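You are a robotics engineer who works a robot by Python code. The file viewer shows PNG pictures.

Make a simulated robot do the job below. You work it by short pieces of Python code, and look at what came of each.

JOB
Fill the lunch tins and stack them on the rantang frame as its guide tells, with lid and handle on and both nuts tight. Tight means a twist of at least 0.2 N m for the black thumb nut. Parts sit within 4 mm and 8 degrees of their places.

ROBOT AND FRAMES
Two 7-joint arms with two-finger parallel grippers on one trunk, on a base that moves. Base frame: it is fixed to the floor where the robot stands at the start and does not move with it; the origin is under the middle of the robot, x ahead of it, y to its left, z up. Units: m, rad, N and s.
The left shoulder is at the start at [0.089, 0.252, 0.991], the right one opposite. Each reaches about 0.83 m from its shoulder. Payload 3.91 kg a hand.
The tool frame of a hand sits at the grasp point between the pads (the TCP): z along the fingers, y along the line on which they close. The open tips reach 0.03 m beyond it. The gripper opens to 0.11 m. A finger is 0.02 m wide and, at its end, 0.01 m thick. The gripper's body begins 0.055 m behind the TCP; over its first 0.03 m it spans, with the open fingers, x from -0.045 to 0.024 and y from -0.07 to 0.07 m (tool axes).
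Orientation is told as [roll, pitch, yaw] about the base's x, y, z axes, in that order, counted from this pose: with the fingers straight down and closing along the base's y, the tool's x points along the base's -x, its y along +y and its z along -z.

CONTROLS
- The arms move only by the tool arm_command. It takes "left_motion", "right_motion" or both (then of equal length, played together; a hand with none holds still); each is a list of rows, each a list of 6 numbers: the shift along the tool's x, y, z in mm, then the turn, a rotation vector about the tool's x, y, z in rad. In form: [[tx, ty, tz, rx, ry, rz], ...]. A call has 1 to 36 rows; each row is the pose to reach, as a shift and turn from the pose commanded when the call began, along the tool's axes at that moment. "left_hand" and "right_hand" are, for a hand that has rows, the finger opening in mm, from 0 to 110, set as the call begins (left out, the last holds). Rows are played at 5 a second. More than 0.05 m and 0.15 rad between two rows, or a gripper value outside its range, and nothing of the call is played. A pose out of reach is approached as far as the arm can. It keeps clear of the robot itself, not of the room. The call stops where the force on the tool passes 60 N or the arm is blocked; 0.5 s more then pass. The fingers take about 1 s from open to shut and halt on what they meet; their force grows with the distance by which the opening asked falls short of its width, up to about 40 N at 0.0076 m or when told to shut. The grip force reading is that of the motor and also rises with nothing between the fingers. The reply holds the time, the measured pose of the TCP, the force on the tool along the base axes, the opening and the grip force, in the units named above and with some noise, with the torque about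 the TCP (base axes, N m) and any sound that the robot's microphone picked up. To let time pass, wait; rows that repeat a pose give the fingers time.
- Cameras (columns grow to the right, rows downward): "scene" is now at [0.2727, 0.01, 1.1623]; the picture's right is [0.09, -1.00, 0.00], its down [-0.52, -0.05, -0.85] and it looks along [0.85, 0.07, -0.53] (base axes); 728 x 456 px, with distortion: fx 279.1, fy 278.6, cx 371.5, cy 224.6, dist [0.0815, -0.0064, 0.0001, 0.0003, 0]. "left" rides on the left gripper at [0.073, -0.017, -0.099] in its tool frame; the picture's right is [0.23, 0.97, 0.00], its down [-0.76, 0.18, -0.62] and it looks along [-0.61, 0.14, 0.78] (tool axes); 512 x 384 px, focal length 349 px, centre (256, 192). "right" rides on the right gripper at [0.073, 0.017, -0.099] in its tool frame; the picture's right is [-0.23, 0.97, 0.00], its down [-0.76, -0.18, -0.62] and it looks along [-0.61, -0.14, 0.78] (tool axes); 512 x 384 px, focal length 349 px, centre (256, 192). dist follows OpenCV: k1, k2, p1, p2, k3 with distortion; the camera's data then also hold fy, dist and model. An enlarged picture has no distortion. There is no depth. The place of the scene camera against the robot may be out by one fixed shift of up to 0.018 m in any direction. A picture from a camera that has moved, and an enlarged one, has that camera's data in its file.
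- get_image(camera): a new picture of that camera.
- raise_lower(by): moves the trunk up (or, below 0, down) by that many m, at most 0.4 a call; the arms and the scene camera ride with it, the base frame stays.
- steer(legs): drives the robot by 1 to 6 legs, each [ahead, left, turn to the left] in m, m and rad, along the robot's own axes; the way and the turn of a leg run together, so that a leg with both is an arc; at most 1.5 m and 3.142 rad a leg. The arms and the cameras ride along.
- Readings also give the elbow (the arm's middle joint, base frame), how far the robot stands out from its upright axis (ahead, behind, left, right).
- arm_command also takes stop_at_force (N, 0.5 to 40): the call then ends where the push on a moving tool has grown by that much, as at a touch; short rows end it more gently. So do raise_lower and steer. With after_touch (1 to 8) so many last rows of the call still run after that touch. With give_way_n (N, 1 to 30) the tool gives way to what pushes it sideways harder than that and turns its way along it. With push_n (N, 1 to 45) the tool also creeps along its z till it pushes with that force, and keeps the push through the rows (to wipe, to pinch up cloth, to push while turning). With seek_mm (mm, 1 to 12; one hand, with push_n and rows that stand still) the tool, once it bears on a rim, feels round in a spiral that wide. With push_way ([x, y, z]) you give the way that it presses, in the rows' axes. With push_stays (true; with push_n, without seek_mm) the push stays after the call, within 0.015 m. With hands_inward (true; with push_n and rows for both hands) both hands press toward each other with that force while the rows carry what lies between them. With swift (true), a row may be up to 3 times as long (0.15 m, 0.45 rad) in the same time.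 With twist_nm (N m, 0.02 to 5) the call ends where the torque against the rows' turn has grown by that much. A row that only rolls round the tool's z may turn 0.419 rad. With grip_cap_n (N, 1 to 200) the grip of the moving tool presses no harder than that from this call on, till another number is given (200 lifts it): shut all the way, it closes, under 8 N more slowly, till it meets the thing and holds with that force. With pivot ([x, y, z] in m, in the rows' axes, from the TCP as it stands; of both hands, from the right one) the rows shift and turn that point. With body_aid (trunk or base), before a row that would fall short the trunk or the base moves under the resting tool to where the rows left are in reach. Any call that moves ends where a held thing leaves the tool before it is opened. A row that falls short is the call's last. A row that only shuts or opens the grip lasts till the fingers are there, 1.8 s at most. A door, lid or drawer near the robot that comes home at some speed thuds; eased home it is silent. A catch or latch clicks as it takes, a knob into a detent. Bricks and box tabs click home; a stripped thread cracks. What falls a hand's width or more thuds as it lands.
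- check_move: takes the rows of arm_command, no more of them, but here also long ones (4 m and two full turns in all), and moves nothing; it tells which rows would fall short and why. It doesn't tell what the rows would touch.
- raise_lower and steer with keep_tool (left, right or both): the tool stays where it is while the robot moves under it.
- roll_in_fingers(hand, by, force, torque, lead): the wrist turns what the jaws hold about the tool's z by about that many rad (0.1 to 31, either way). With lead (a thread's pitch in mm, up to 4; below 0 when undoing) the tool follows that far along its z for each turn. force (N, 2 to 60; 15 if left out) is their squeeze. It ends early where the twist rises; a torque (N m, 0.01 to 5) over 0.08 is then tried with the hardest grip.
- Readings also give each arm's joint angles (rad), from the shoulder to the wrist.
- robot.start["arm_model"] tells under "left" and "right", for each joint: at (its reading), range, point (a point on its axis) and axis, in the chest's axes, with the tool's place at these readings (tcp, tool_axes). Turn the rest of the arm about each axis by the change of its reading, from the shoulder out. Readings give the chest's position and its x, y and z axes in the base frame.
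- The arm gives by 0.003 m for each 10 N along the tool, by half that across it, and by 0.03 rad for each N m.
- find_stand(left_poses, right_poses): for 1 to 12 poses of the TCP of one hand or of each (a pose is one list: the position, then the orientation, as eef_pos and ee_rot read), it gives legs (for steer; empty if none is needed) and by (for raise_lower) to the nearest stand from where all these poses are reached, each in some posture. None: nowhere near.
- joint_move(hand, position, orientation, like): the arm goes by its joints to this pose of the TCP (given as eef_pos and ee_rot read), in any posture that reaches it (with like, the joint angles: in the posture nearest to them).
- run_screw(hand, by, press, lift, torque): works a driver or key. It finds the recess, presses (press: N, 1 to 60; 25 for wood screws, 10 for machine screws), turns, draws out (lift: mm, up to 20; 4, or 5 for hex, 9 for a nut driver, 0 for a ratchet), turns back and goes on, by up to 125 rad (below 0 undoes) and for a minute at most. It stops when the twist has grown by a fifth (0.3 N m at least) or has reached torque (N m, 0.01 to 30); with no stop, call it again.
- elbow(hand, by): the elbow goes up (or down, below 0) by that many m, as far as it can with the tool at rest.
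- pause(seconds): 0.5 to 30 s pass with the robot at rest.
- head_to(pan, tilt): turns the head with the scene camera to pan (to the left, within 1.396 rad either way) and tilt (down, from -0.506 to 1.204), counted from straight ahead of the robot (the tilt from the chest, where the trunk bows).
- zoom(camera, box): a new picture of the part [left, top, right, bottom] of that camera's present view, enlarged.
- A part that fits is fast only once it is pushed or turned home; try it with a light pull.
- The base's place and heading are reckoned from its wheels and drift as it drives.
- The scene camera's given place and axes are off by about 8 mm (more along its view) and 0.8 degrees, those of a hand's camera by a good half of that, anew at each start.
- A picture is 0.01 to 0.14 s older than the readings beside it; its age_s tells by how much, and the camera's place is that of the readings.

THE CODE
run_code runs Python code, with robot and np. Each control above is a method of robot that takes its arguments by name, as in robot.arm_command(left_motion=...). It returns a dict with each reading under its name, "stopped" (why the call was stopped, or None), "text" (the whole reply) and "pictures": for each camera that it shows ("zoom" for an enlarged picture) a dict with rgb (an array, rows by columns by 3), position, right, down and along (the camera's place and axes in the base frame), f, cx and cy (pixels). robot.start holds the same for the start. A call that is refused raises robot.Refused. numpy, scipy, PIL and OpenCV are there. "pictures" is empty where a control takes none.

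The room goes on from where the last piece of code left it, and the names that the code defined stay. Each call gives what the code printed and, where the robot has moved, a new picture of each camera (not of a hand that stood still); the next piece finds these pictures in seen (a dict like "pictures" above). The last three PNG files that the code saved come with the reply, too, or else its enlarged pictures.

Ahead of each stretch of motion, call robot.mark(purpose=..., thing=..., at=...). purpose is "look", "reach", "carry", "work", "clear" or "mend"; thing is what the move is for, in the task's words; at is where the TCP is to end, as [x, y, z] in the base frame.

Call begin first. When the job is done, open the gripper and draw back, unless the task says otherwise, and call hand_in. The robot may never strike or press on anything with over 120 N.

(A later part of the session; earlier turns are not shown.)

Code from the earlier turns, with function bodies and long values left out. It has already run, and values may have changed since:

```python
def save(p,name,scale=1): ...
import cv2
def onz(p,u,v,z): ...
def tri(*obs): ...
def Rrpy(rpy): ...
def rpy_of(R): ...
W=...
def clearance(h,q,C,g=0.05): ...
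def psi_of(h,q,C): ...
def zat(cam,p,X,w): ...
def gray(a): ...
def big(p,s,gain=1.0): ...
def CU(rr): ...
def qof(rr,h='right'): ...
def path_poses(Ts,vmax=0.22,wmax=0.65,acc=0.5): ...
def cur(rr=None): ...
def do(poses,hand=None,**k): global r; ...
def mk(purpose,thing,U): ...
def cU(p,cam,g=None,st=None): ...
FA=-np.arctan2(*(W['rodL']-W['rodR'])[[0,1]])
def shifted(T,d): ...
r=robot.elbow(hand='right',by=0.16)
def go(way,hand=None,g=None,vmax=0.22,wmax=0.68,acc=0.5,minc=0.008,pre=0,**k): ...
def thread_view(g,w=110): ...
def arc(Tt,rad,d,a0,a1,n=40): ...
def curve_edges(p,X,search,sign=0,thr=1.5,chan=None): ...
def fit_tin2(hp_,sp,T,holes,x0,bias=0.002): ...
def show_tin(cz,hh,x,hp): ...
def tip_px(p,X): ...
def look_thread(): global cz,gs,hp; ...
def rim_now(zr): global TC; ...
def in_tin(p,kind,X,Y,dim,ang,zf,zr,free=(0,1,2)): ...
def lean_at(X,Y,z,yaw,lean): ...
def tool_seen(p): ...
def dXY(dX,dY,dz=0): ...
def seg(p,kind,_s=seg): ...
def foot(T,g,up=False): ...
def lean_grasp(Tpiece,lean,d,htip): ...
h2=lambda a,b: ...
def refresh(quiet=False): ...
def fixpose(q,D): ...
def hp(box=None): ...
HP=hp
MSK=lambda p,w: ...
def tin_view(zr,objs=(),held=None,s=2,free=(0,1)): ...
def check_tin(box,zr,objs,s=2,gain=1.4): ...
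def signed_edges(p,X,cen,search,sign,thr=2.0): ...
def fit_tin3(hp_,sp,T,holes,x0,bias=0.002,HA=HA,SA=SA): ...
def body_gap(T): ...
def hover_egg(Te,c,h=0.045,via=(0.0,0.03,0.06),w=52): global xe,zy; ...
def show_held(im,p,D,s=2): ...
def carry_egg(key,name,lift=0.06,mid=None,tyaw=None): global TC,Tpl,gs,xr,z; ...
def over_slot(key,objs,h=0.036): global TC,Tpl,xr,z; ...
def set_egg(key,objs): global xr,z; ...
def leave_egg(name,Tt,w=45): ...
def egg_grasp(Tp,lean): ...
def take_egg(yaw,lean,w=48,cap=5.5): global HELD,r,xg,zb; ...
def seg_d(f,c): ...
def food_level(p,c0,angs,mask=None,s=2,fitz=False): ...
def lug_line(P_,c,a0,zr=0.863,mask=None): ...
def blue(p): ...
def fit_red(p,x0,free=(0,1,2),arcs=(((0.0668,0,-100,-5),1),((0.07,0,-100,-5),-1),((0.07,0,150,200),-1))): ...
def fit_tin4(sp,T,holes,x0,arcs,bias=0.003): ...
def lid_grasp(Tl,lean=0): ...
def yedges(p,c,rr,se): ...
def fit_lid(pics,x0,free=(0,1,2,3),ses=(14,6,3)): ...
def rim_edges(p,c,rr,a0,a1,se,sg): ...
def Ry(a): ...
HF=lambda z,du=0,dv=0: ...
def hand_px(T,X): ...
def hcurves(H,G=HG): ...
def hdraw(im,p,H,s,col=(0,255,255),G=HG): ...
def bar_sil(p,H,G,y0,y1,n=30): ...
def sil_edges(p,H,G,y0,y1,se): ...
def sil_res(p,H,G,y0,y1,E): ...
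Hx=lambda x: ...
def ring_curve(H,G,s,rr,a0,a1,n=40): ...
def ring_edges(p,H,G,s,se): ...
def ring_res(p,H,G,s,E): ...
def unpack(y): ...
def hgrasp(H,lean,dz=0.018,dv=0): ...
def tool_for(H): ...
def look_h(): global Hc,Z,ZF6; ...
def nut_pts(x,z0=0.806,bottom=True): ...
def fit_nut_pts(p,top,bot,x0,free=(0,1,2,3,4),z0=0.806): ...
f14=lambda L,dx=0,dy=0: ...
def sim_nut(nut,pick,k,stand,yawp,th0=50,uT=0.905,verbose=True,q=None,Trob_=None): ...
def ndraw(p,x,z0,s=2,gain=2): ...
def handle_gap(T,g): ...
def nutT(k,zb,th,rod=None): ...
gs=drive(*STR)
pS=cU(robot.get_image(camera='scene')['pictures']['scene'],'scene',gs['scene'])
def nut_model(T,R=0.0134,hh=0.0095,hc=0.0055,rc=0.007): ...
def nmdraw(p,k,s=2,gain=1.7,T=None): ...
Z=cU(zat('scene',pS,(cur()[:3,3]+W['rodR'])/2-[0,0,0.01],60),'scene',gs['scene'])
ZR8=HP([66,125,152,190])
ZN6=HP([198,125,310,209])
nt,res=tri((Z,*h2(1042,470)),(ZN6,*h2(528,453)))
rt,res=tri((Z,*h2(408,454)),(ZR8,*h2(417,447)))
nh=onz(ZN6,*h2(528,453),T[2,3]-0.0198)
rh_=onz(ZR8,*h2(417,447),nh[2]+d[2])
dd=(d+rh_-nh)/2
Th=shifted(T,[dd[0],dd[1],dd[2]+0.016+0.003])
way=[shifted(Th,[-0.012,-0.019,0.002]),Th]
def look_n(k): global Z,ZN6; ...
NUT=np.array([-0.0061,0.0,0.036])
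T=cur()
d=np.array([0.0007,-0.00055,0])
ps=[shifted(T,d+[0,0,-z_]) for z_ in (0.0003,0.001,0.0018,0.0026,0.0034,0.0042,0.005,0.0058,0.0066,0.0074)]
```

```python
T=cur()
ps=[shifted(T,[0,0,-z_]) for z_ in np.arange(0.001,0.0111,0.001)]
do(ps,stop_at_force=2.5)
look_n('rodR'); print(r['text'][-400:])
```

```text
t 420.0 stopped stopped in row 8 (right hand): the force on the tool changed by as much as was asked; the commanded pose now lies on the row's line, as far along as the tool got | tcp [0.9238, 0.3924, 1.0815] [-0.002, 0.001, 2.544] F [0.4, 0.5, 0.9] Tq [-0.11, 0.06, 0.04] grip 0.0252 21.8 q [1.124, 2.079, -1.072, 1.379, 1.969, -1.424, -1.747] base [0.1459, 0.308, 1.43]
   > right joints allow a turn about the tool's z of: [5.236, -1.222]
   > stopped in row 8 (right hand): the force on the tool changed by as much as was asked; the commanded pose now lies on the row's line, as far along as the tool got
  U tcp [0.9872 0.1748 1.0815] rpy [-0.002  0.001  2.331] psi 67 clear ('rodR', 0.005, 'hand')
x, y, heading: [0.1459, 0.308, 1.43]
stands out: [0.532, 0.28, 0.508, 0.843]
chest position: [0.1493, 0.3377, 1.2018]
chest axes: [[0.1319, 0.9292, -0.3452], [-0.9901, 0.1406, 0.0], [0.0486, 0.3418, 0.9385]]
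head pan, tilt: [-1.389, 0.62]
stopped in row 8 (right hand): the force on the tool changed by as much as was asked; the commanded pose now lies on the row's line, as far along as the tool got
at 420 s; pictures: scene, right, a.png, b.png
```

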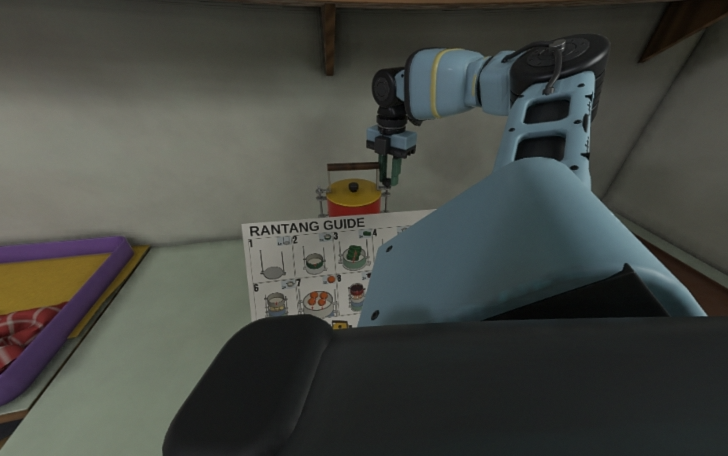

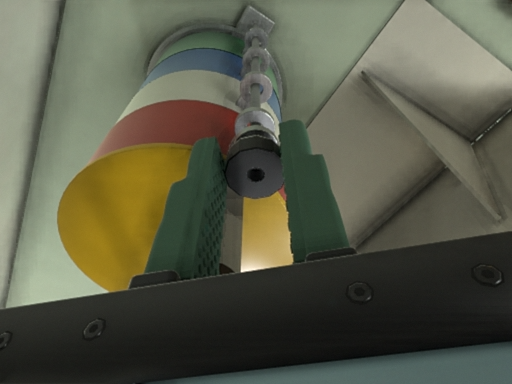

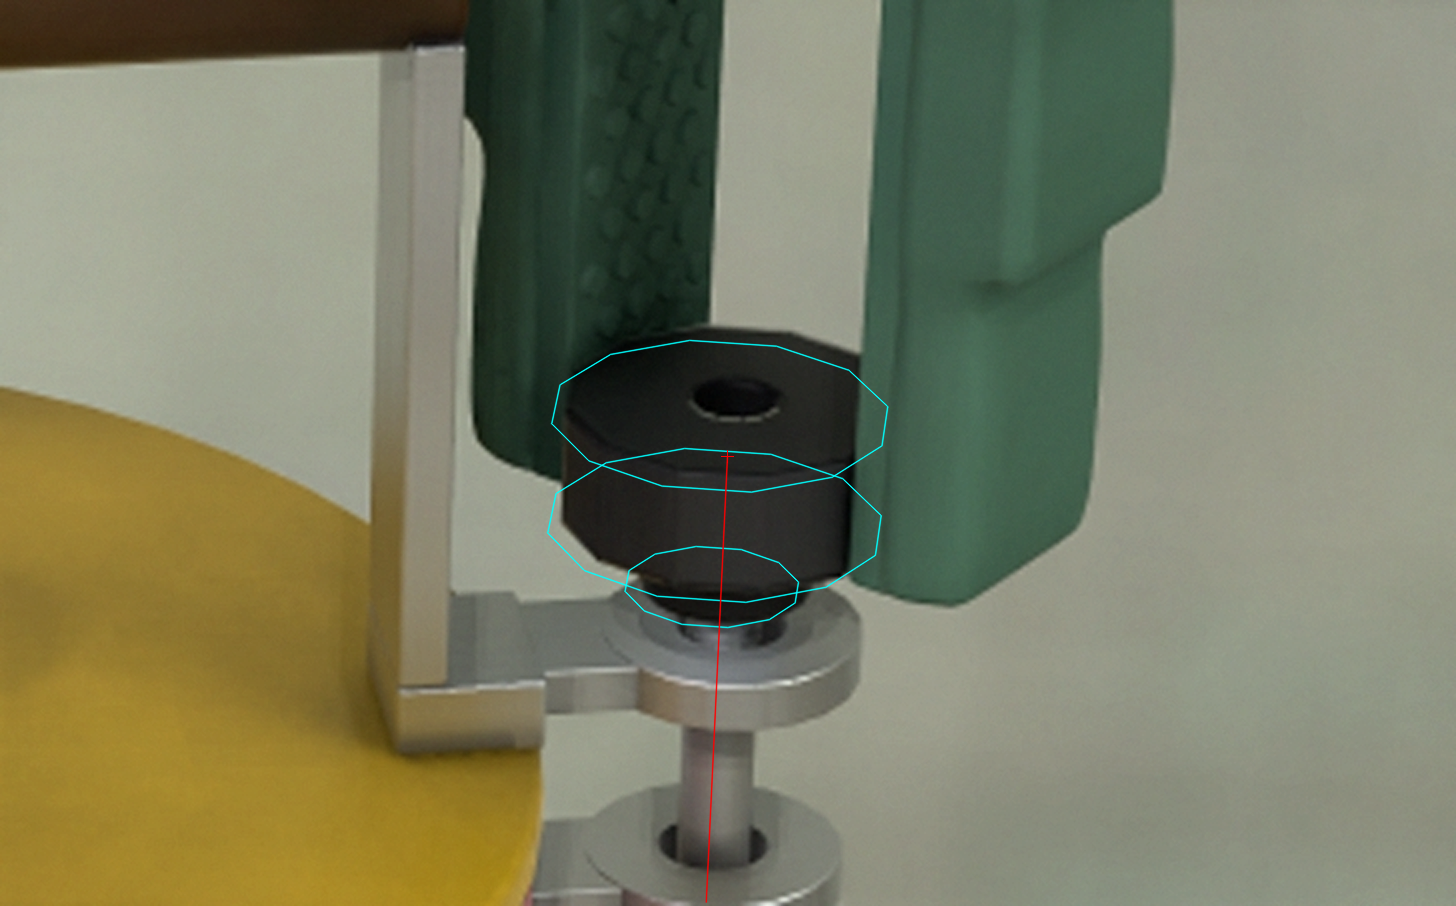

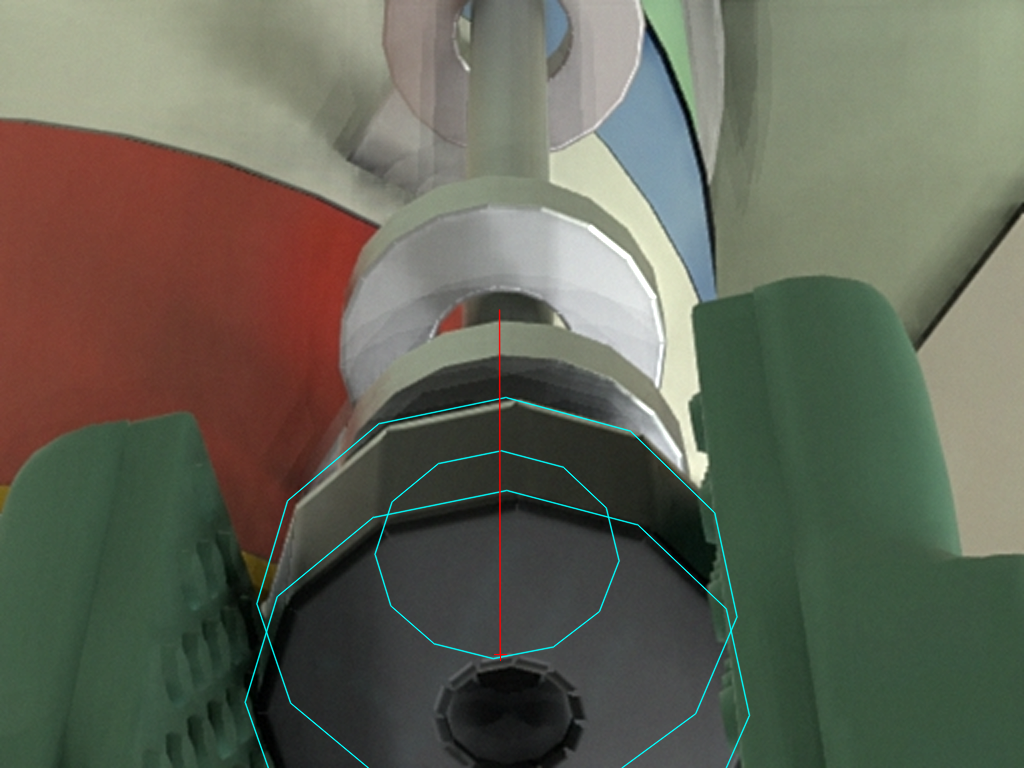

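```python
mk('work','black thumb nut',shifted(cur(),[0,0,-0.004]))
def roll(ang,dz,n,hand=None,pre=0,quiet=False,**k):
    global r
    rows=[[0,0,0,0,0,0]]*pre+[[0,0,float(dz*1000*(i+1)/n),0,0,float(ang*(i+1)/n)] for i in range(n)]
    a=dict(right_motion=rows,pivot=[float(NUT[0]),float(NUT[1]),0.0],**k)
    if hand is not None: a['right_hand']=float(hand)
    r=robot.arm_command(**a); T=cur(); c=(T@np.r_[NUT,1])[:3]; th=np.degrees(rpy_of(T[:3,:3])[2]-np.pi/2-FA)
    cl={a:b for a,b in clearance('right',qof(r),CU(r),0.03).items() if not a.startswith('rod')}; kk=min(cl,key=lambda a:cl[a][0])
    snd=[l for l in r['text'].split('\n') if 'sound' in l.lower() or 'heard' in l.lower()]
    print('t %.1f th %.1f nut %s F %s Tq %s grip %.4f %.1f psi %.0f %s %.3f'%(r['time'],th,c.round(4),r['right_force'],r['right_ft_torque'],r['right_grip_width'],r['right_finger_force'],np.degrees(psi_of('right',qof(r),CU(r))),kk,cl[kk][0]),r['stopped'] or '',snd or '')
    return th
roll(np.pi/2,0.0007,6,twist_nm=0.12)
look_n('rodR')
```

```text
t 421.7 th -45.0 nut [0.9834 0.1782 1.0461] F [-3.5, -2.1, -0.8] Tq [0.0, -0.03, 0.07] grip 0.0252 21.9 psi 54 shelf 0.026
at 422 s; pictures: scene, right, a.png, b.png
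```

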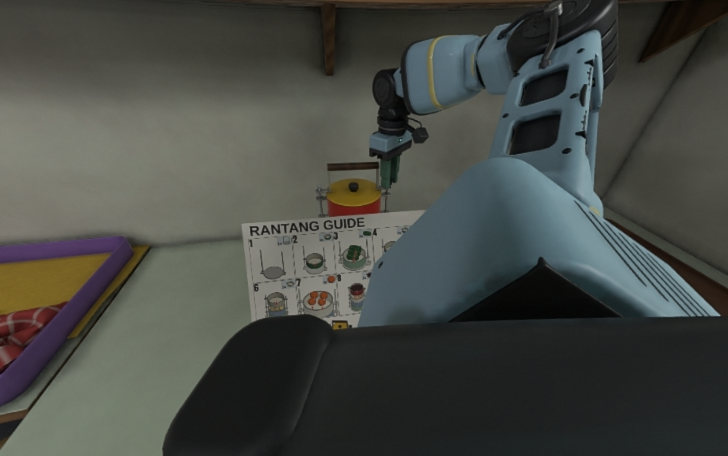

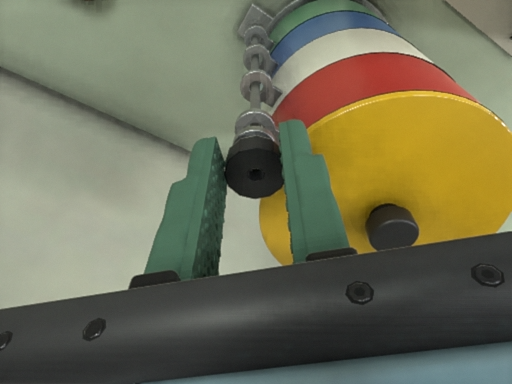

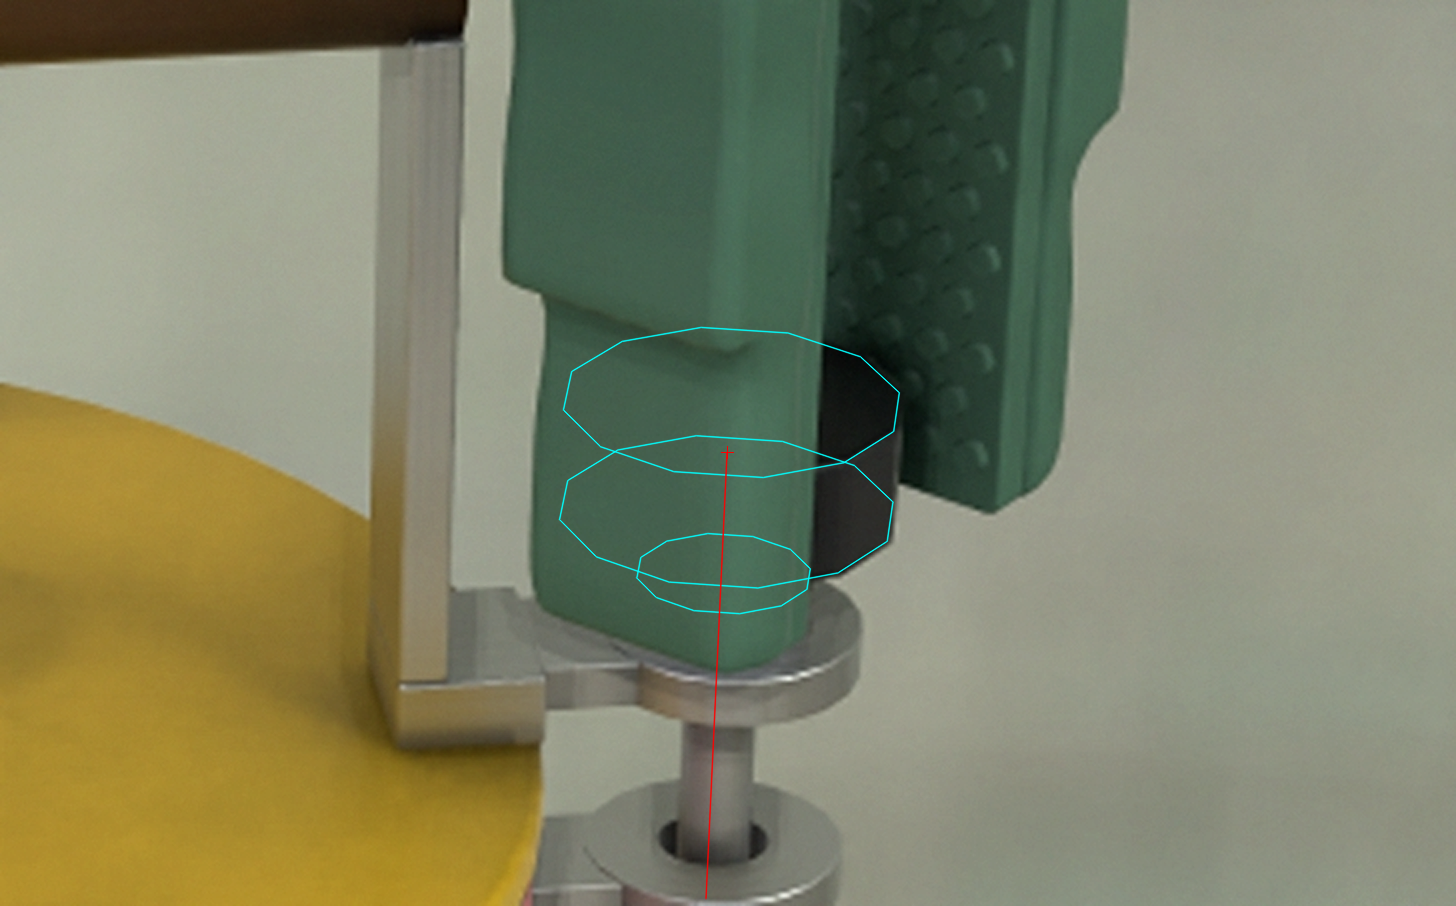

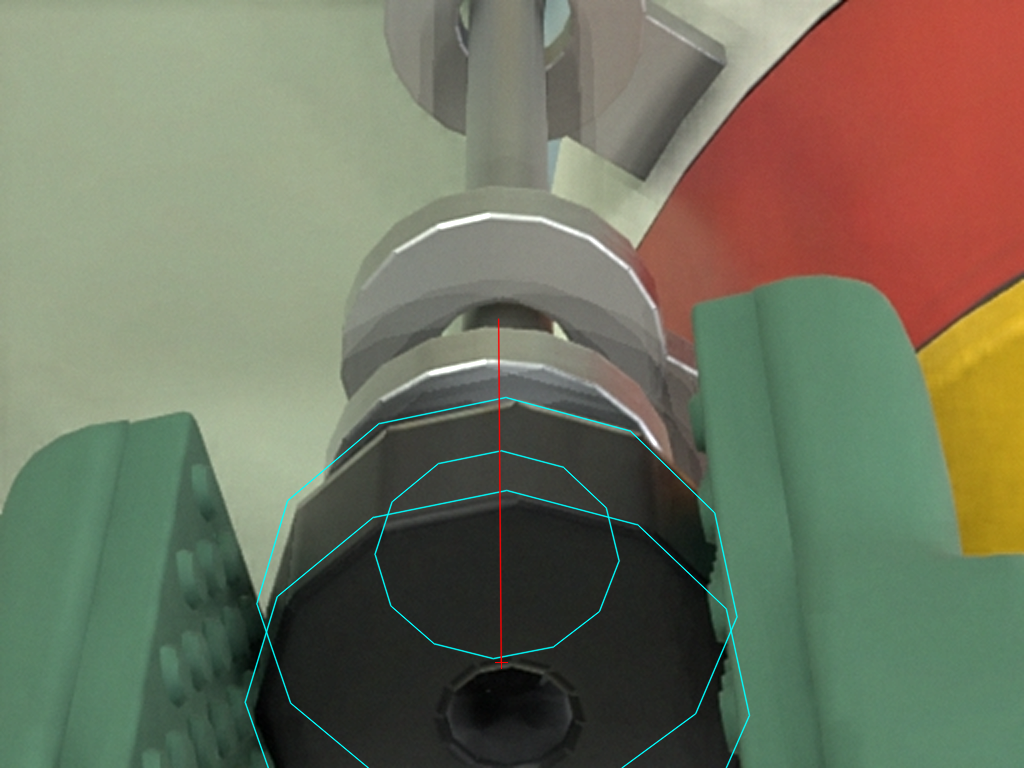

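```python
roll(-np.pi/2,0,4,hand=32,pre=1,grip_cap_n=200)
def nut_gap(k,show=True):
    global Z
    Z=cU(zat('scene',pS,W[k]-[0,0,0.006],36),'scene',gs['scene']); 
    if show: save(big(Z,2,2.0),'a.png')
    return Z
ZG=[nut_gap('rodR')]
```

```text
Traceback (most recent call last):
  File "code286", line 1, in <module>
    roll(-np.pi/2,0,4,hand=32,pre=1,grip_cap_n=200)
    ~~~~^^^^^^^^^^^^^^^^^^^^^^^^^^^^^^^^^^^^^^^^^^^
  File "code285", line 7, in roll
    r=robot.arm_command(**a); T=cur(); c=(T@np.r_[NUT,1])[:3]; th=np.degrees(rpy_of(T[:3,:3])[2]-np.pi/2-FA)
Refused: row 2 steps farther than a row can; nothing moved
at 422 s; pictures: scene
```

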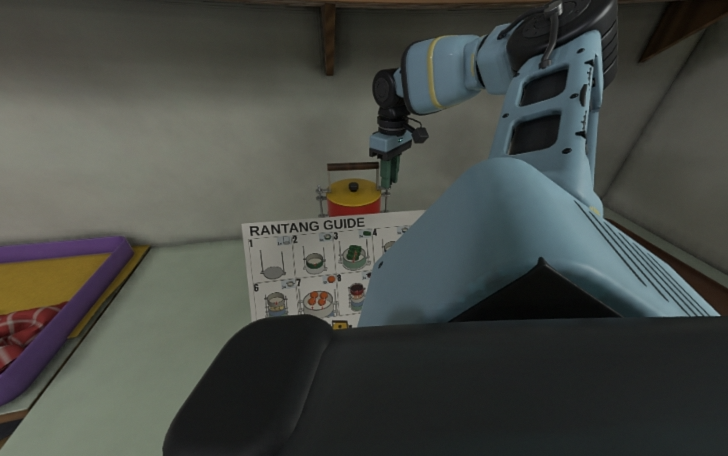

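```python
try: roll(-np.pi/2,0,5,hand=32,pre=1,grip_cap_n=200); NR=5
except robot.Refused as e:
    print(e); roll(-np.pi/2,0,6,hand=32,pre=1,grip_cap_n=200); NR=6
def nut_gap(k,show=True):
    global Z
    Z=cU(zat('scene',pS,W[k]-[0,0,0.006],36),'scene',gs['scene']); 
    if show: save(big(Z,2,2.0),'a.png')
    return Z
ZG=[nut_gap('rodR')]
ZN6=HP([192,105,320,201]); save(nmdraw(ZN6,'rodR',2,1.5),'b.png')
```

```text
t 423.7 th 45.1 nut [0.983  0.1787 1.0458] F [0.1, 0.0, 0.5] Tq [0.02, 0.01, -0.03] grip 0.0321 0.0 psi 68 shelf 0.041
at 424 s; pictures: scene, right, a.png, b.png
```

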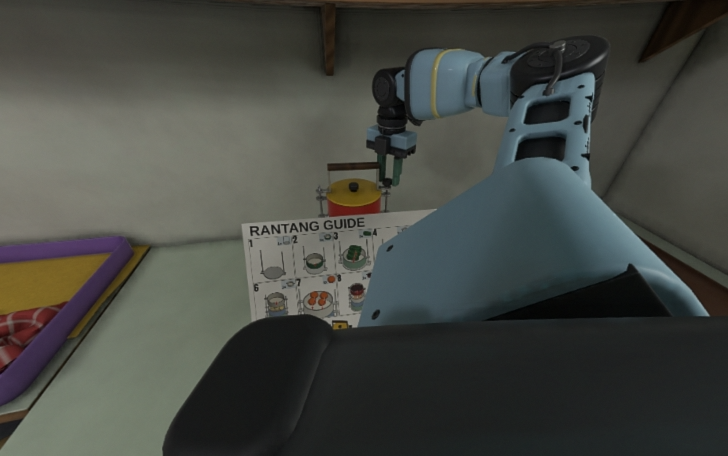

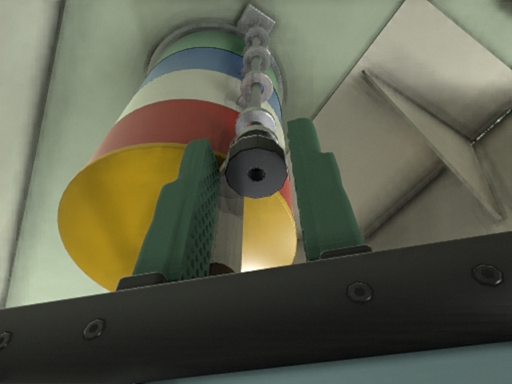

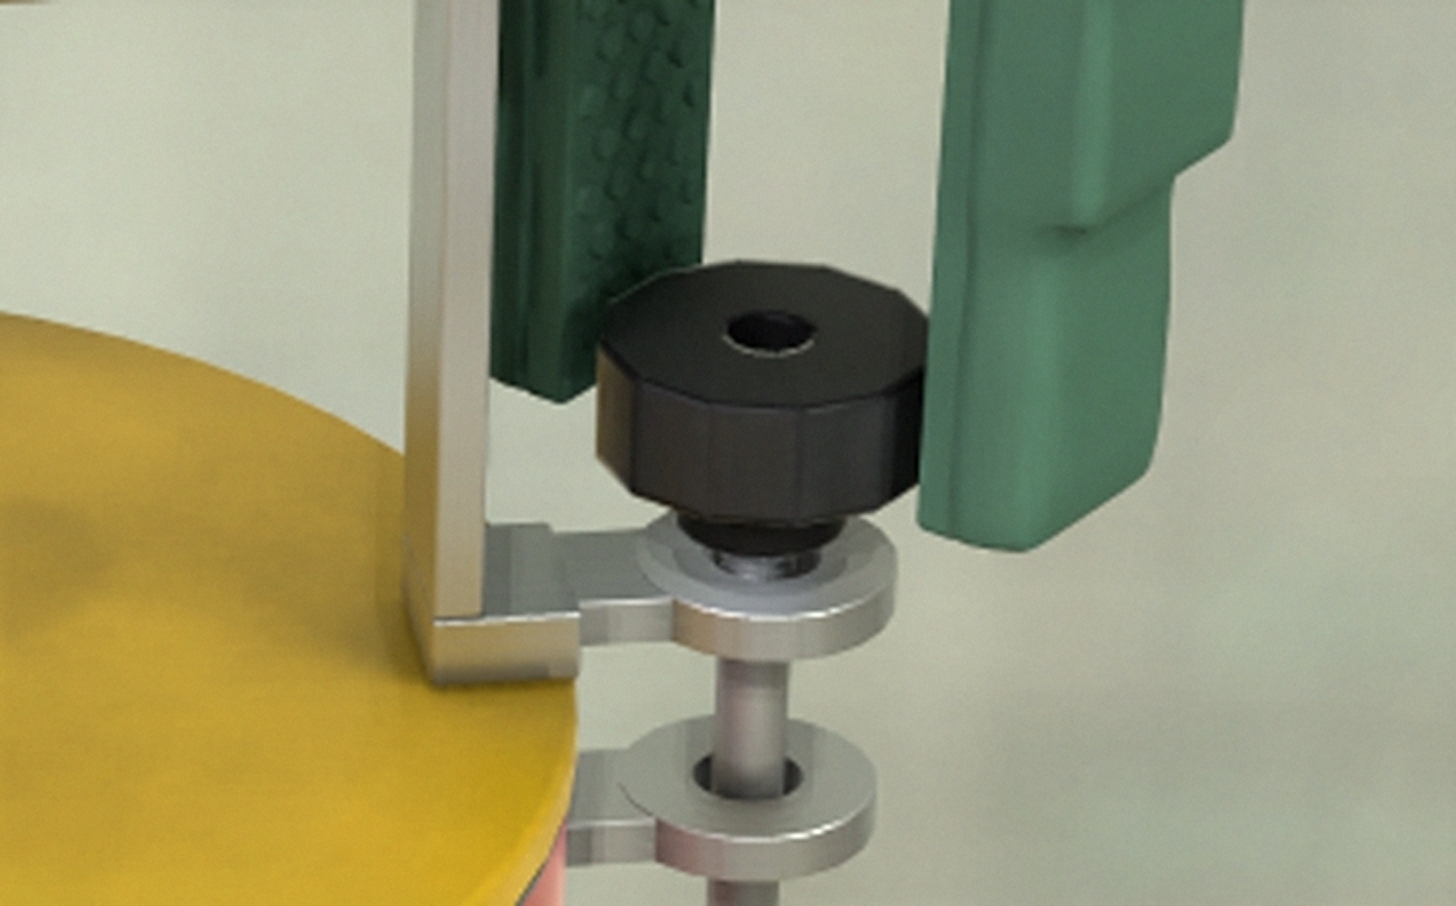

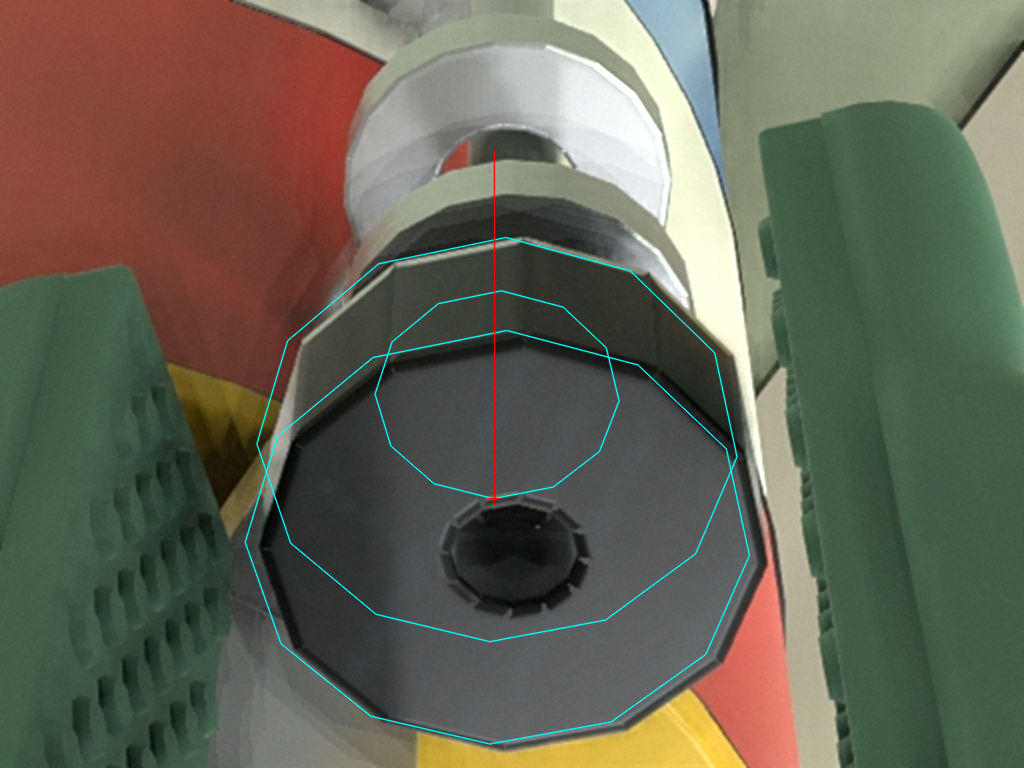

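```python
def roll(ang,dz,n,hand=None,pre=0,dxy=(0,0),**k):
    global r
    sx,sy=dxy[0]*1000,dxy[1]*1000
    rows=[[sx,sy,0,0,0,0]]*pre+[[sx,sy,float(dz*1000*(i+1)/n),0,0,float(ang*(i+1)/n)] for i in range(n)]
    a=dict(right_motion=[[float(v) for v in w] for w in rows],pivot=[float(NUT[0]),float(NUT[1]),0.0],**k)
    if hand is not None: a['right_hand']=float(hand)
    r=robot.arm_command(**a); T=cur(); c=(T@np.r_[NUT,1])[:3]; th=np.degrees(rpy_of(T[:3,:3])[2]-np.pi/2-FA)
    cl={a:b for a,b in clearance('right',qof(r),CU(r),0.03).items() if not a.startswith('rod')}; kk=min(cl,key=lambda a:cl[a][0])
    snd=[l for l in r['text'].split('\n') if 'sound' in l.lower() or 'heard' in l.lower()]
    print('t %.1f th %.1f nut %s F %s Tq %s grip %.4f %.1f psi %.0f %s %.3f'%(r['time'],th,c.round(4),r['right_force'],r['right_ft_torque'],r['right_grip_width'],r['right_finger_force'],np.degrees(psi_of('right',qof(r),CU(r))),kk,cl[kk][0]),(r['stopped'] or '')[:90],snd or '')
    return th
def match(A,B,box,m=25):
    a=gray(A['rgb']).astype(np.float32); b=gray(B['rgb']).astype(np.float32); l,t,rr,bb=box
    R=cv2.matchTemplate(b[max(0,t-m):bb+m,max(0,l-m):rr+m],a[t:bb,l:rr],cv2.TM_CCOEFF_NORMED); _,mx,_,(x,y)=cv2.minMaxLoc(R)
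    sub=lambda u,v,w:(u-w)/(2*(u-2*v+w)) 
    return np.array([x+sub(*R[y,x-1:x+2])-min(m,l),y+sub(*R[y-1:y+2,x])-min(m,t)])
def sunk(Z0,Z1,bn,br):
    dn=match(Z0,Z1,bn,32); dr=match(Z0,Z1,br); print('   nut moved px',(dn-dr).round(1),'= %.2f mm down;'%((dn-dr)[1]/5.6),'frame px',dr.round(1)); return (dn-dr)[1]/5.6
BN=(352,148,418,184); BR=(305,385,445,445)
NUT=np.array([-0.0063,0.0,0.036])
for i in range(3):
    th=roll(np.pi/2,0.00025,NR+ (abs(NUT[0])*np.pi/2/NR>0.00195),hand=23.5,pre=1,dxy=(0,0.0003) if i==0 else (0,0),twist_nm=0.12)
    if r['stopped'] or np.hypot(*r['right_force'][:2])>7: break
    roll(-np.pi/2,0,NR+ (abs(NUT[0])*np.pi/2/NR>0.00195),hand=32,pre=1)
    ZG.append(nut_gap('rodR')); sunk(ZG[0],ZG[-1],BN,BR)
```

```text
t 425.7 th -45.0 nut [0.983  0.1789 1.0454] F [-2.5, 0.7, 1.9] Tq [-0.06, -0.05, 0.05] grip 0.0257 9.1 psi 55 shelf 0.027  
t 427.8 th 45.3 nut [0.9841 0.1785 1.0462] F [-0.2, 0.5, 0.0] Tq [0.03, -0.02, 0.01] grip 0.0319 0.0 psi 67 shelf 0.041  
   nut moved px [0.1 1.3] = 0.23 mm down; frame px [ 2.8 -3.3]
t 429.9 th -45.5 nut [0.9829 0.1779 1.0451] F [-1.3, -1.0, 0.1] Tq [-0.04, -0.01, 0.01] grip 0.0257 8.3 psi 55 shelf 0.027  
t 432.0 th 45.2 nut [0.9828 0.1779 1.0446] F [0.3, 0.4, -0.6] Tq [0.0, 0.0, -0.02] grip 0.0319 0.0 psi 69 shelf 0.043  
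   nut moved px [-0.4  3.3] = 0.59 mm down; frame px [-4.1  4.4]
t 434.0 th -45.2 nut [0.9843 0.1793 1.0435] F [-1.7, -1.4, 0.4] Tq [0.01, 0.07, 0.03] grip 0.0259 7.9 psi 55 shelf 0.029  
t 436.0 th 45.0 nut [0.9834 0.1789 1.0438] F [0.2, -0.5, -0.2] Tq [0.01, 0.01, -0.04] grip 0.0318 0.1 psi 69 shelf 0.044  
   nut moved px [-0.4  4.6] = 0.82 mm down; frame px [-1.4  1.2]
at 436 s; pictures: scene, a.png
```

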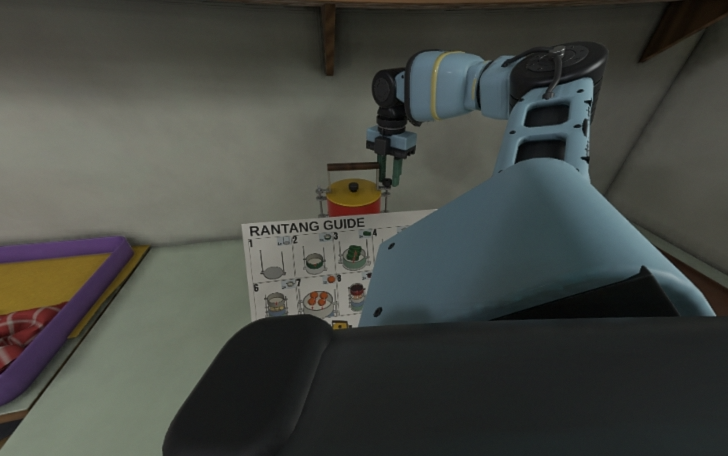

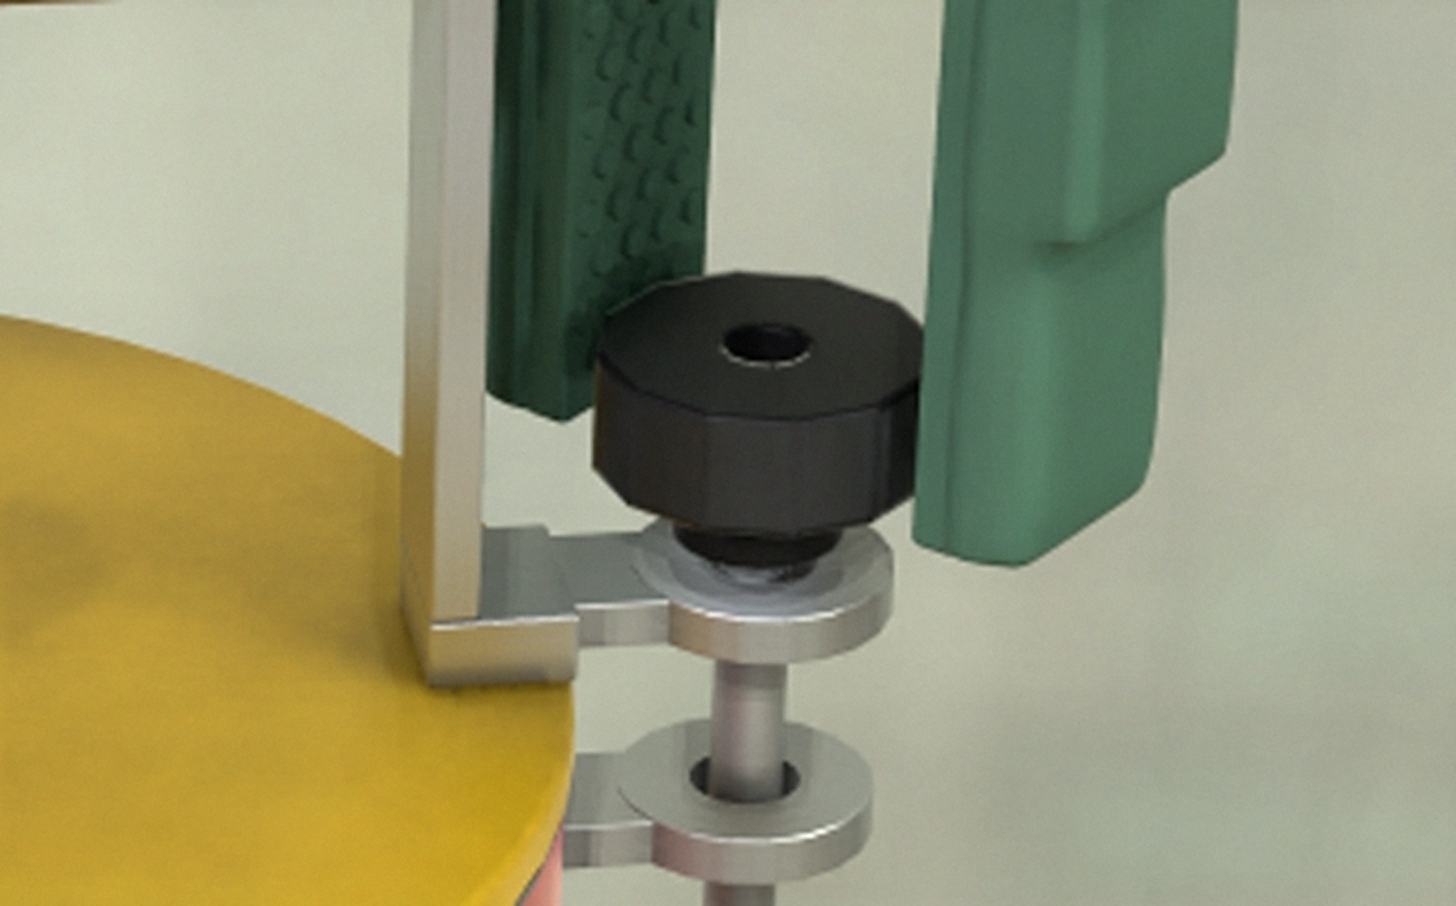

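```python
NS=6 if abs(NUT[0])*np.pi/2/5>0.00199 else 5
print(NS)
for i in range(9):
    th=roll(np.pi/2,0.00025,NS,hand=23.5,pre=1,twist_nm=0.12)
    if r['stopped'] or np.hypot(*r['right_force'][:2])>7 or abs(r['right_ft_torque'][2])>0.12: break
    roll(-np.pi/2,0,NS,hand=32,pre=1)
    ZG.append(nut_gap('rodR')); sunk(ZG[0],ZG[-1],BN,BR)
ZN6=HP([192,105,320,201]); save(nmdraw(ZN6,'rodR',2,1.5),'b.png')
```

```text
5
t 437.9 th -45.2 nut [0.9831 0.1782 1.045 ] F [0.2, -1.6, -0.2] Tq [-0.01, -0.09, -0.05] grip 0.0256 8.2 psi 56 shelf 0.031  
t 439.8 th 45.1 nut [0.9833 0.1802 1.0436] F [0.0, 0.0, -0.3] Tq [0.03, -0.01, 0.0] grip 0.0315 0.0 psi 69 shelf 0.044  
   nut moved px [-0.   5.8] = 1.04 mm down; frame px [-1.1  1.7]
t 441.7 th -45.1 nut [0.983  0.1779 1.0437] F [-2.8, -1.3, 0.3] Tq [-0.12, -0.03, 0.03] grip 0.0256 7.8 psi 57 shelf 0.031  
t 443.6 th 45.2 nut [0.9837 0.18   1.0453] F [-0.1, 0.0, 0.1] Tq [0.01, -0.01, 0.0] grip 0.0317 0.0 psi 69 shelf 0.042  
   nut moved px [-0.5  7.5] = 1.34 mm down; frame px [-1.4  1.2]
t 445.5 th -45.2 nut [0.9832 0.1788 1.0451] F [0.5, -0.9, 0.5] Tq [-0.05, -0.01, -0.02] grip 0.0259 8.1 psi 57 shelf 0.028  
t 447.5 th 45.0 nut [0.9824 0.1787 1.0445] F [0.2, 0.0, -1.0] Tq [0.02, -0.01, 0.03] grip 0.0316 0.2 psi 69 shelf 0.043  
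   nut moved px [-0.4  8.8] = 1.58 mm down; frame px [-1.2  1.9]
t 449.4 th -45.5 nut [0.9834 0.1796 1.043 ] F [-0.9, 0.7, 0.1] Tq [0.01, 0.02, 0.03] grip 0.0257 8.1 psi 57 shelf 0.030  
t 451.4 th 45.1 nut [0.9828 0.1794 1.0438] F [0.5, -0.1, -1.2] Tq [-0.03, -0.05, 0.04] grip 0.0318 0.1 psi 69 shelf 0.044  
   nut moved px [-0.6 10.4] = 1.85 mm down; frame px [-1.2  0.7]
t 453.3 th -45.4 nut [0.9834 0.1787 1.0425] F [-1.4, -1.0, 0.4] Tq [-0.01, -0.03, 0.01] grip 0.0257 7.6 psi 57 shelf 0.030  
t 455.2 th 45.1 nut [0.984  0.1784 1.0426] F [0.2, -0.4, 0.7] Tq [-0.04, 0.01, -0.01] grip 0.0317 0.2 psi 69 shelf 0.044  
   nut moved px [-0.9 11.8] = 2.10 mm down; frame px [ 1.1 -1.7]
t 457.1 th -45.2 nut [0.983  0.1788 1.0433] F [-0.7, -1.5, -0.1] Tq [-0.11, -0.1, -0.03] grip 0.0259 7.8 psi 56 shelf 0.031  
t 458.8 th 45.2 nut [0.9843 0.1791 1.0423] F [0.0, -0.7, 0.2] Tq [0.0, -0.03, -0.04] grip 0.0318 0.1 psi 70 shelf 0.046  
   nut moved px [-0.5 12.8] = 2.29 mm down; frame px [ 3.3 -4.2]
t 460.6 th -45.2 nut [0.9837 0.1796 1.0425] F [-0.2, -1.0, -0.2] Tq [-0.06, -0.04, 0.02] grip 0.0256 8.4 psi 58 shelf 0.031  
t 462.5 th 45.2 nut [0.9836 0.1802 1.0426] F [0.3, 0.1, -0.1] Tq [-0.01, 0.01, -0.02] grip 0.0317 0.0 psi 69 shelf 0.044  
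   nut moved px [-0.7 14.7] = 2.63 mm down; frame px [-2.3  2. ]
t 464.8 th -45.1 nut [0.9837 0.1783 1.043 ] F [-1.6, 0.2, 0.1] Tq [-0.02, -0.02, -0.02] grip 0.0260 7.7 psi 57 shelf 0.032  
t 467.4 th 44.9 nut [0.9848 0.1792 1.0427] F [0.3, 0.3, -0.8] Tq [-0.01, 0.05, -0.01] grip 0.0317 0.1 psi 69 shelf 0.044  
   nut moved px [-0.9 16.3] = 2.91 mm down; frame px [-5.7  6.1]
t 469.3 th -45.1 nut [0.9839 0.1792 1.0436] F [-1.9, -2.1, 1.2] Tq [-0.14, -0.01, 0.03] grip 0.0253 7.8 psi 57 shelf 0.031  
t 471.4 th 44.9 nut [0.9847 0.1798 1.0418] F [-0.6, 0.5, 0.7] Tq [-0.01, 0.0, -0.04] grip 0.0317 0.1 psi 70 shelf 0.045  
   nut moved px [-0.9 17.3] = 3.09 mm down; frame px [-0.3 -0.1]
at 471 s; pictures: scene, a.png, b.png
```

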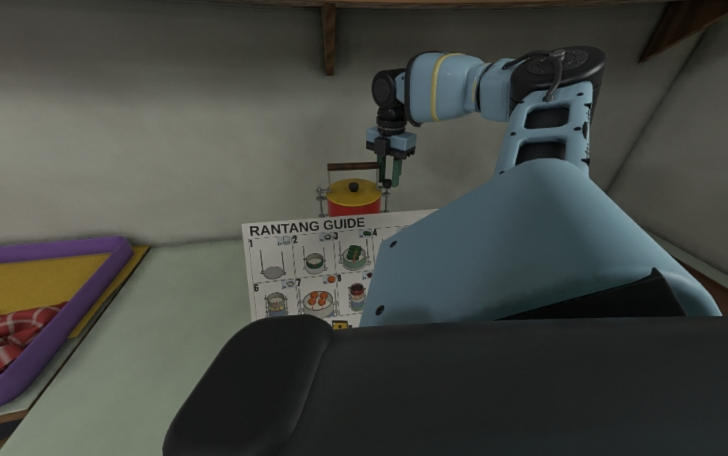

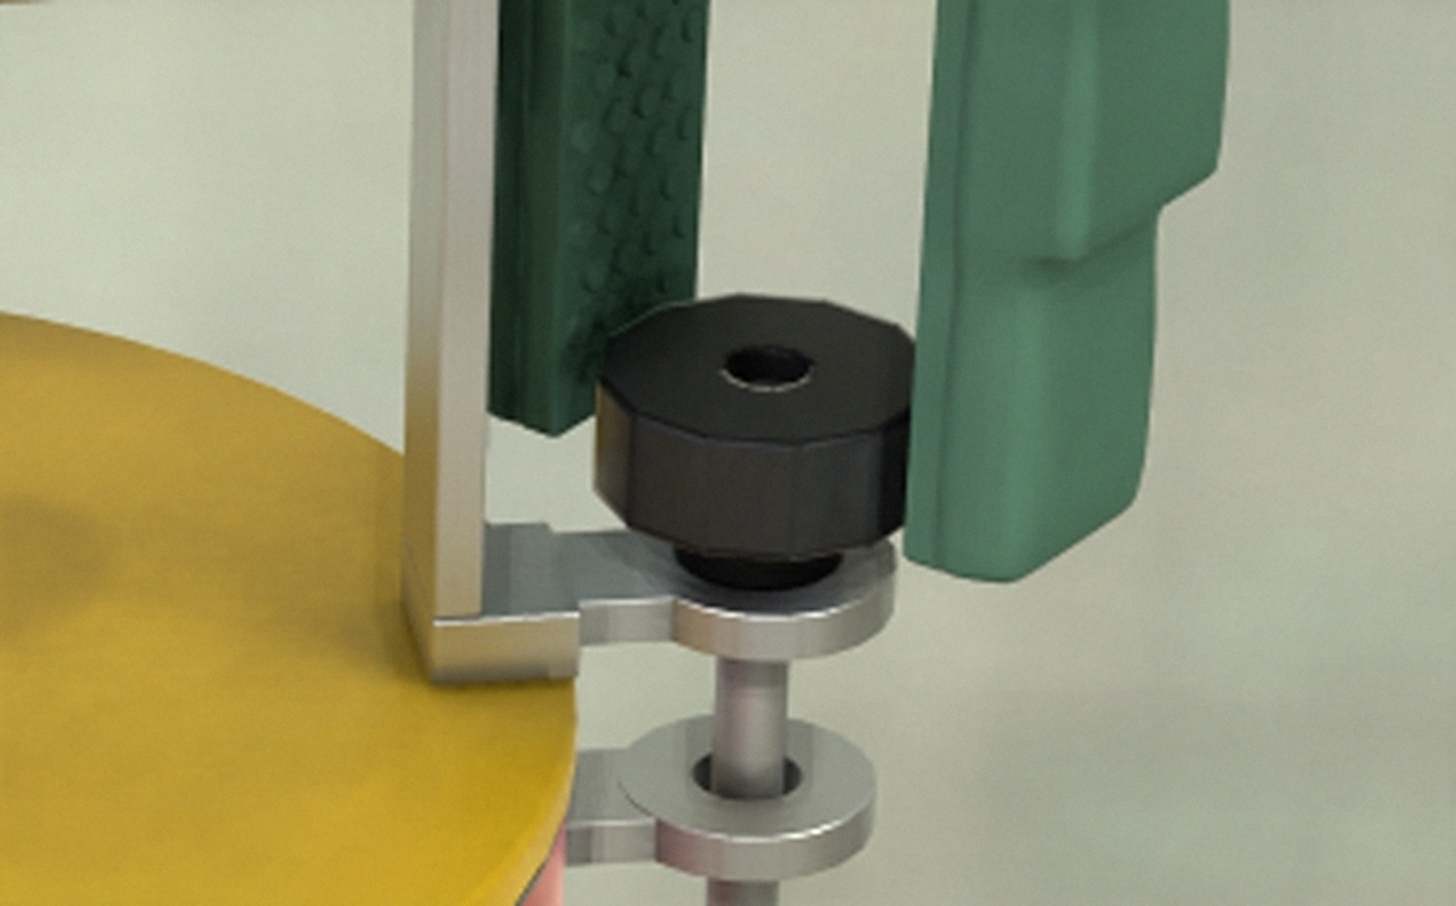

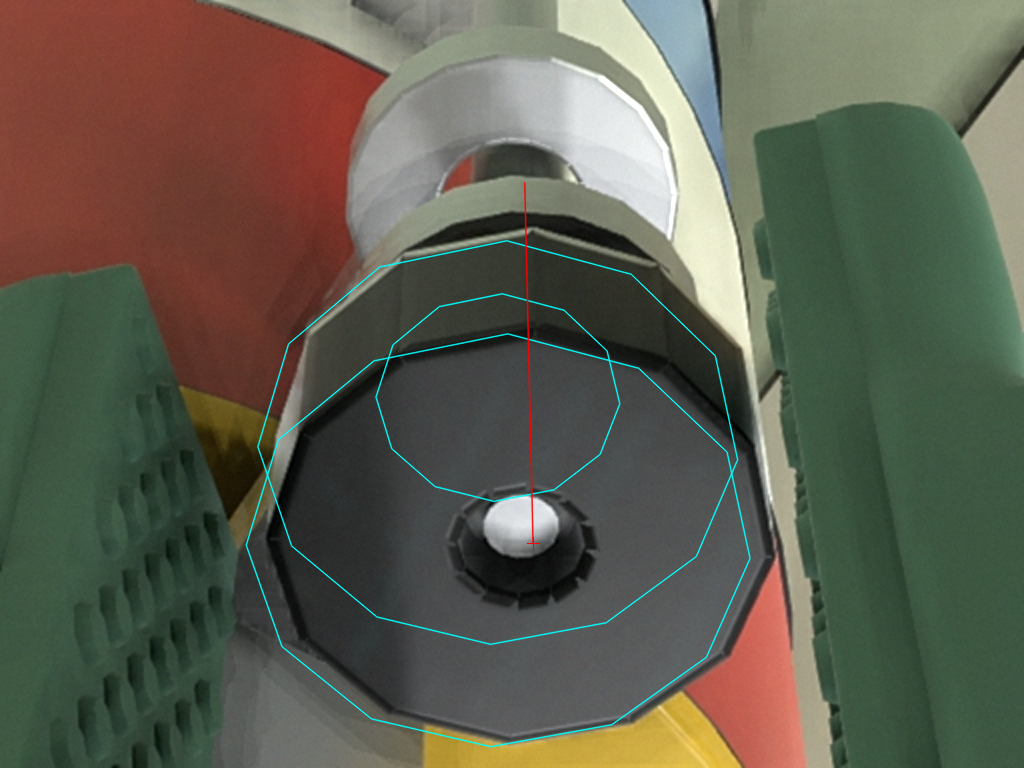

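```python
for i in range(5):
    th=roll(np.pi/2,0.00025,NS+1,hand=23.5,pre=1,dxy=(0.0002,0.0006) if i==0 else (0,0),twist_nm=0.1)
    if r['stopped'] or np.hypot(*r['right_force'][:2])>7 or abs(r['right_ft_torque'][2])>0.1: break
    roll(-np.pi/2,0,NS,hand=32,pre=1)
    ZG.append(nut_gap('rodR')); sunk(ZG[0],ZG[-1],BN,BR)
print(r['text'][-700:])
nut_gap('rodR'); ZN6=HP([192,105,320,201]); save(nmdraw(ZN6,'rodR',2,1.5),'b.png')
Zw=cU(zat('scene',pS,(0.985,0.265,1.06),90),'scene',gs['scene']); save(big(Zw,2,1.5),'c.png')
```

```text
t 473.5 th -45.3 nut [0.9832 0.179  1.0428] F [1.8, 0.6, 0.9] Tq [-0.03, 0.01, 0.0] grip 0.0260 11.0 psi 58 shelf 0.032  
t 475.4 th 45.2 nut [0.9832 0.1786 1.0438] F [0.0, 0.7, 0.4] Tq [0.01, -0.03, -0.02] grip 0.0315 0.1 psi 70 shelf 0.045  
   nut moved px [-1.  18.9] = 3.38 mm down; frame px [-5.7  5.9]
t 477.5 th -45.1 nut [0.9827 0.178  1.0426] F [0.8, -1.9, -0.4] Tq [-0.02, 0.01, -0.05] grip 0.0259 7.8 psi 58 shelf 0.031  
t 479.1 th 45.2 nut [0.9828 0.1795 1.0432] F [-0.1, -0.3, 0.1] Tq [-0.03, 0.0, 0.0] grip 0.0318 0.0 psi 71 shelf 0.046  
   nut moved px [-1.1 19.2] = 3.43 mm down; frame px [ 3.  -2.3]
t 481.2 th -45.1 nut [0.9827 0.1781 1.0431] F [0.4, 0.1, -0.5] Tq [0.06, 0.11, 0.01] grip 0.0260 7.8 psi 59 shelf 0.033  
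t 483.1 th 45.1 nut [0.9847 0.1787 1.0419] F [0.2, -0.3, 0.1] Tq [-0.02, -0.04, 0.01] grip 0.0319 0.0 psi 70 shelf 0.045  
   nut moved px [-1.7 20.3] = 3.62 mm down; frame px [ 6.8 -5.8]
t 485.2 th -44.9 nut [0.9837 0.1782 1.0414] F [0.2, -0.1, 0.3] Tq [0.01, -0.07, 0.06] grip 0.0258 11.4 psi 59 shelf 0.034  
t 487.1 th 45.0 nut [0.9834 0.1789 1.0432] F [-0.2, 0.4, 0.0] Tq [-0.04, -0.02, -0.01] grip 0.0318 0.0 psi 71 shelf 0.047  
   nut moved px [-1.7 21.9] = 3.92 mm down; frame px [1.1 0.2]
t 489.6 th -45.2 nut [0.9824 0.1782 1.0414] F [1.4, -0.7, 0.5] Tq [-0.08, -0.08, -0.03] grip 0.0256 8.4 psi 59 shelf 0.034  
t 491.4 th 45.1 nut [0.9836 0.1784 1.0422] F [0.3, -0.6, -1.5] Tq [0.03, -0.01, 0.01] grip 0.0318 0.0 psi 70 shelf 0.046  
   nut moved px [-20.5  19.5] = 3.49 mm down; frame px [ 4.2 -5. ]
47]
left_elbow: [-0.2395, 0.6745, 1.2979]
right_eef_pos: [0.9247, 0.3914, 1.0782]
right_ee_rot: [-0.004, -0.003, 2.546]
right_force: [0.3, -0.6, -1.5]
right_ft_torque: [0.03, -0.01, 0.01]
right_grip_width: 0.0318
right_finger_force: 0.0
right_joint angles: [1.196, 2.065, -1.094, 1.381, 1.929, -1.45, -1.74]
right_elbow: [0.6906, 0.1875, 1.2952]
right joints allow a turn about the tool's z of: [5.236, -1.222]
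trunk travel left (down, up): [-0.453, 0.062]
robot x, y, heading: [0.1459, 0.308, 1.43]
stands out: [0.532, 0.28, 0.508, 0.843]
chest position: [0.1504, 0.3388, 1.201]
chest axes: [[0.1318, 0.9284, -0.3475], [-0.9901, 0.1406, 0.0], [0.0489, 0.3441, 0.9377]]
head pan, tilt: [-1.389, 0.62]
at 491 s; pictures: scene, a.png, b.png, c.png
```

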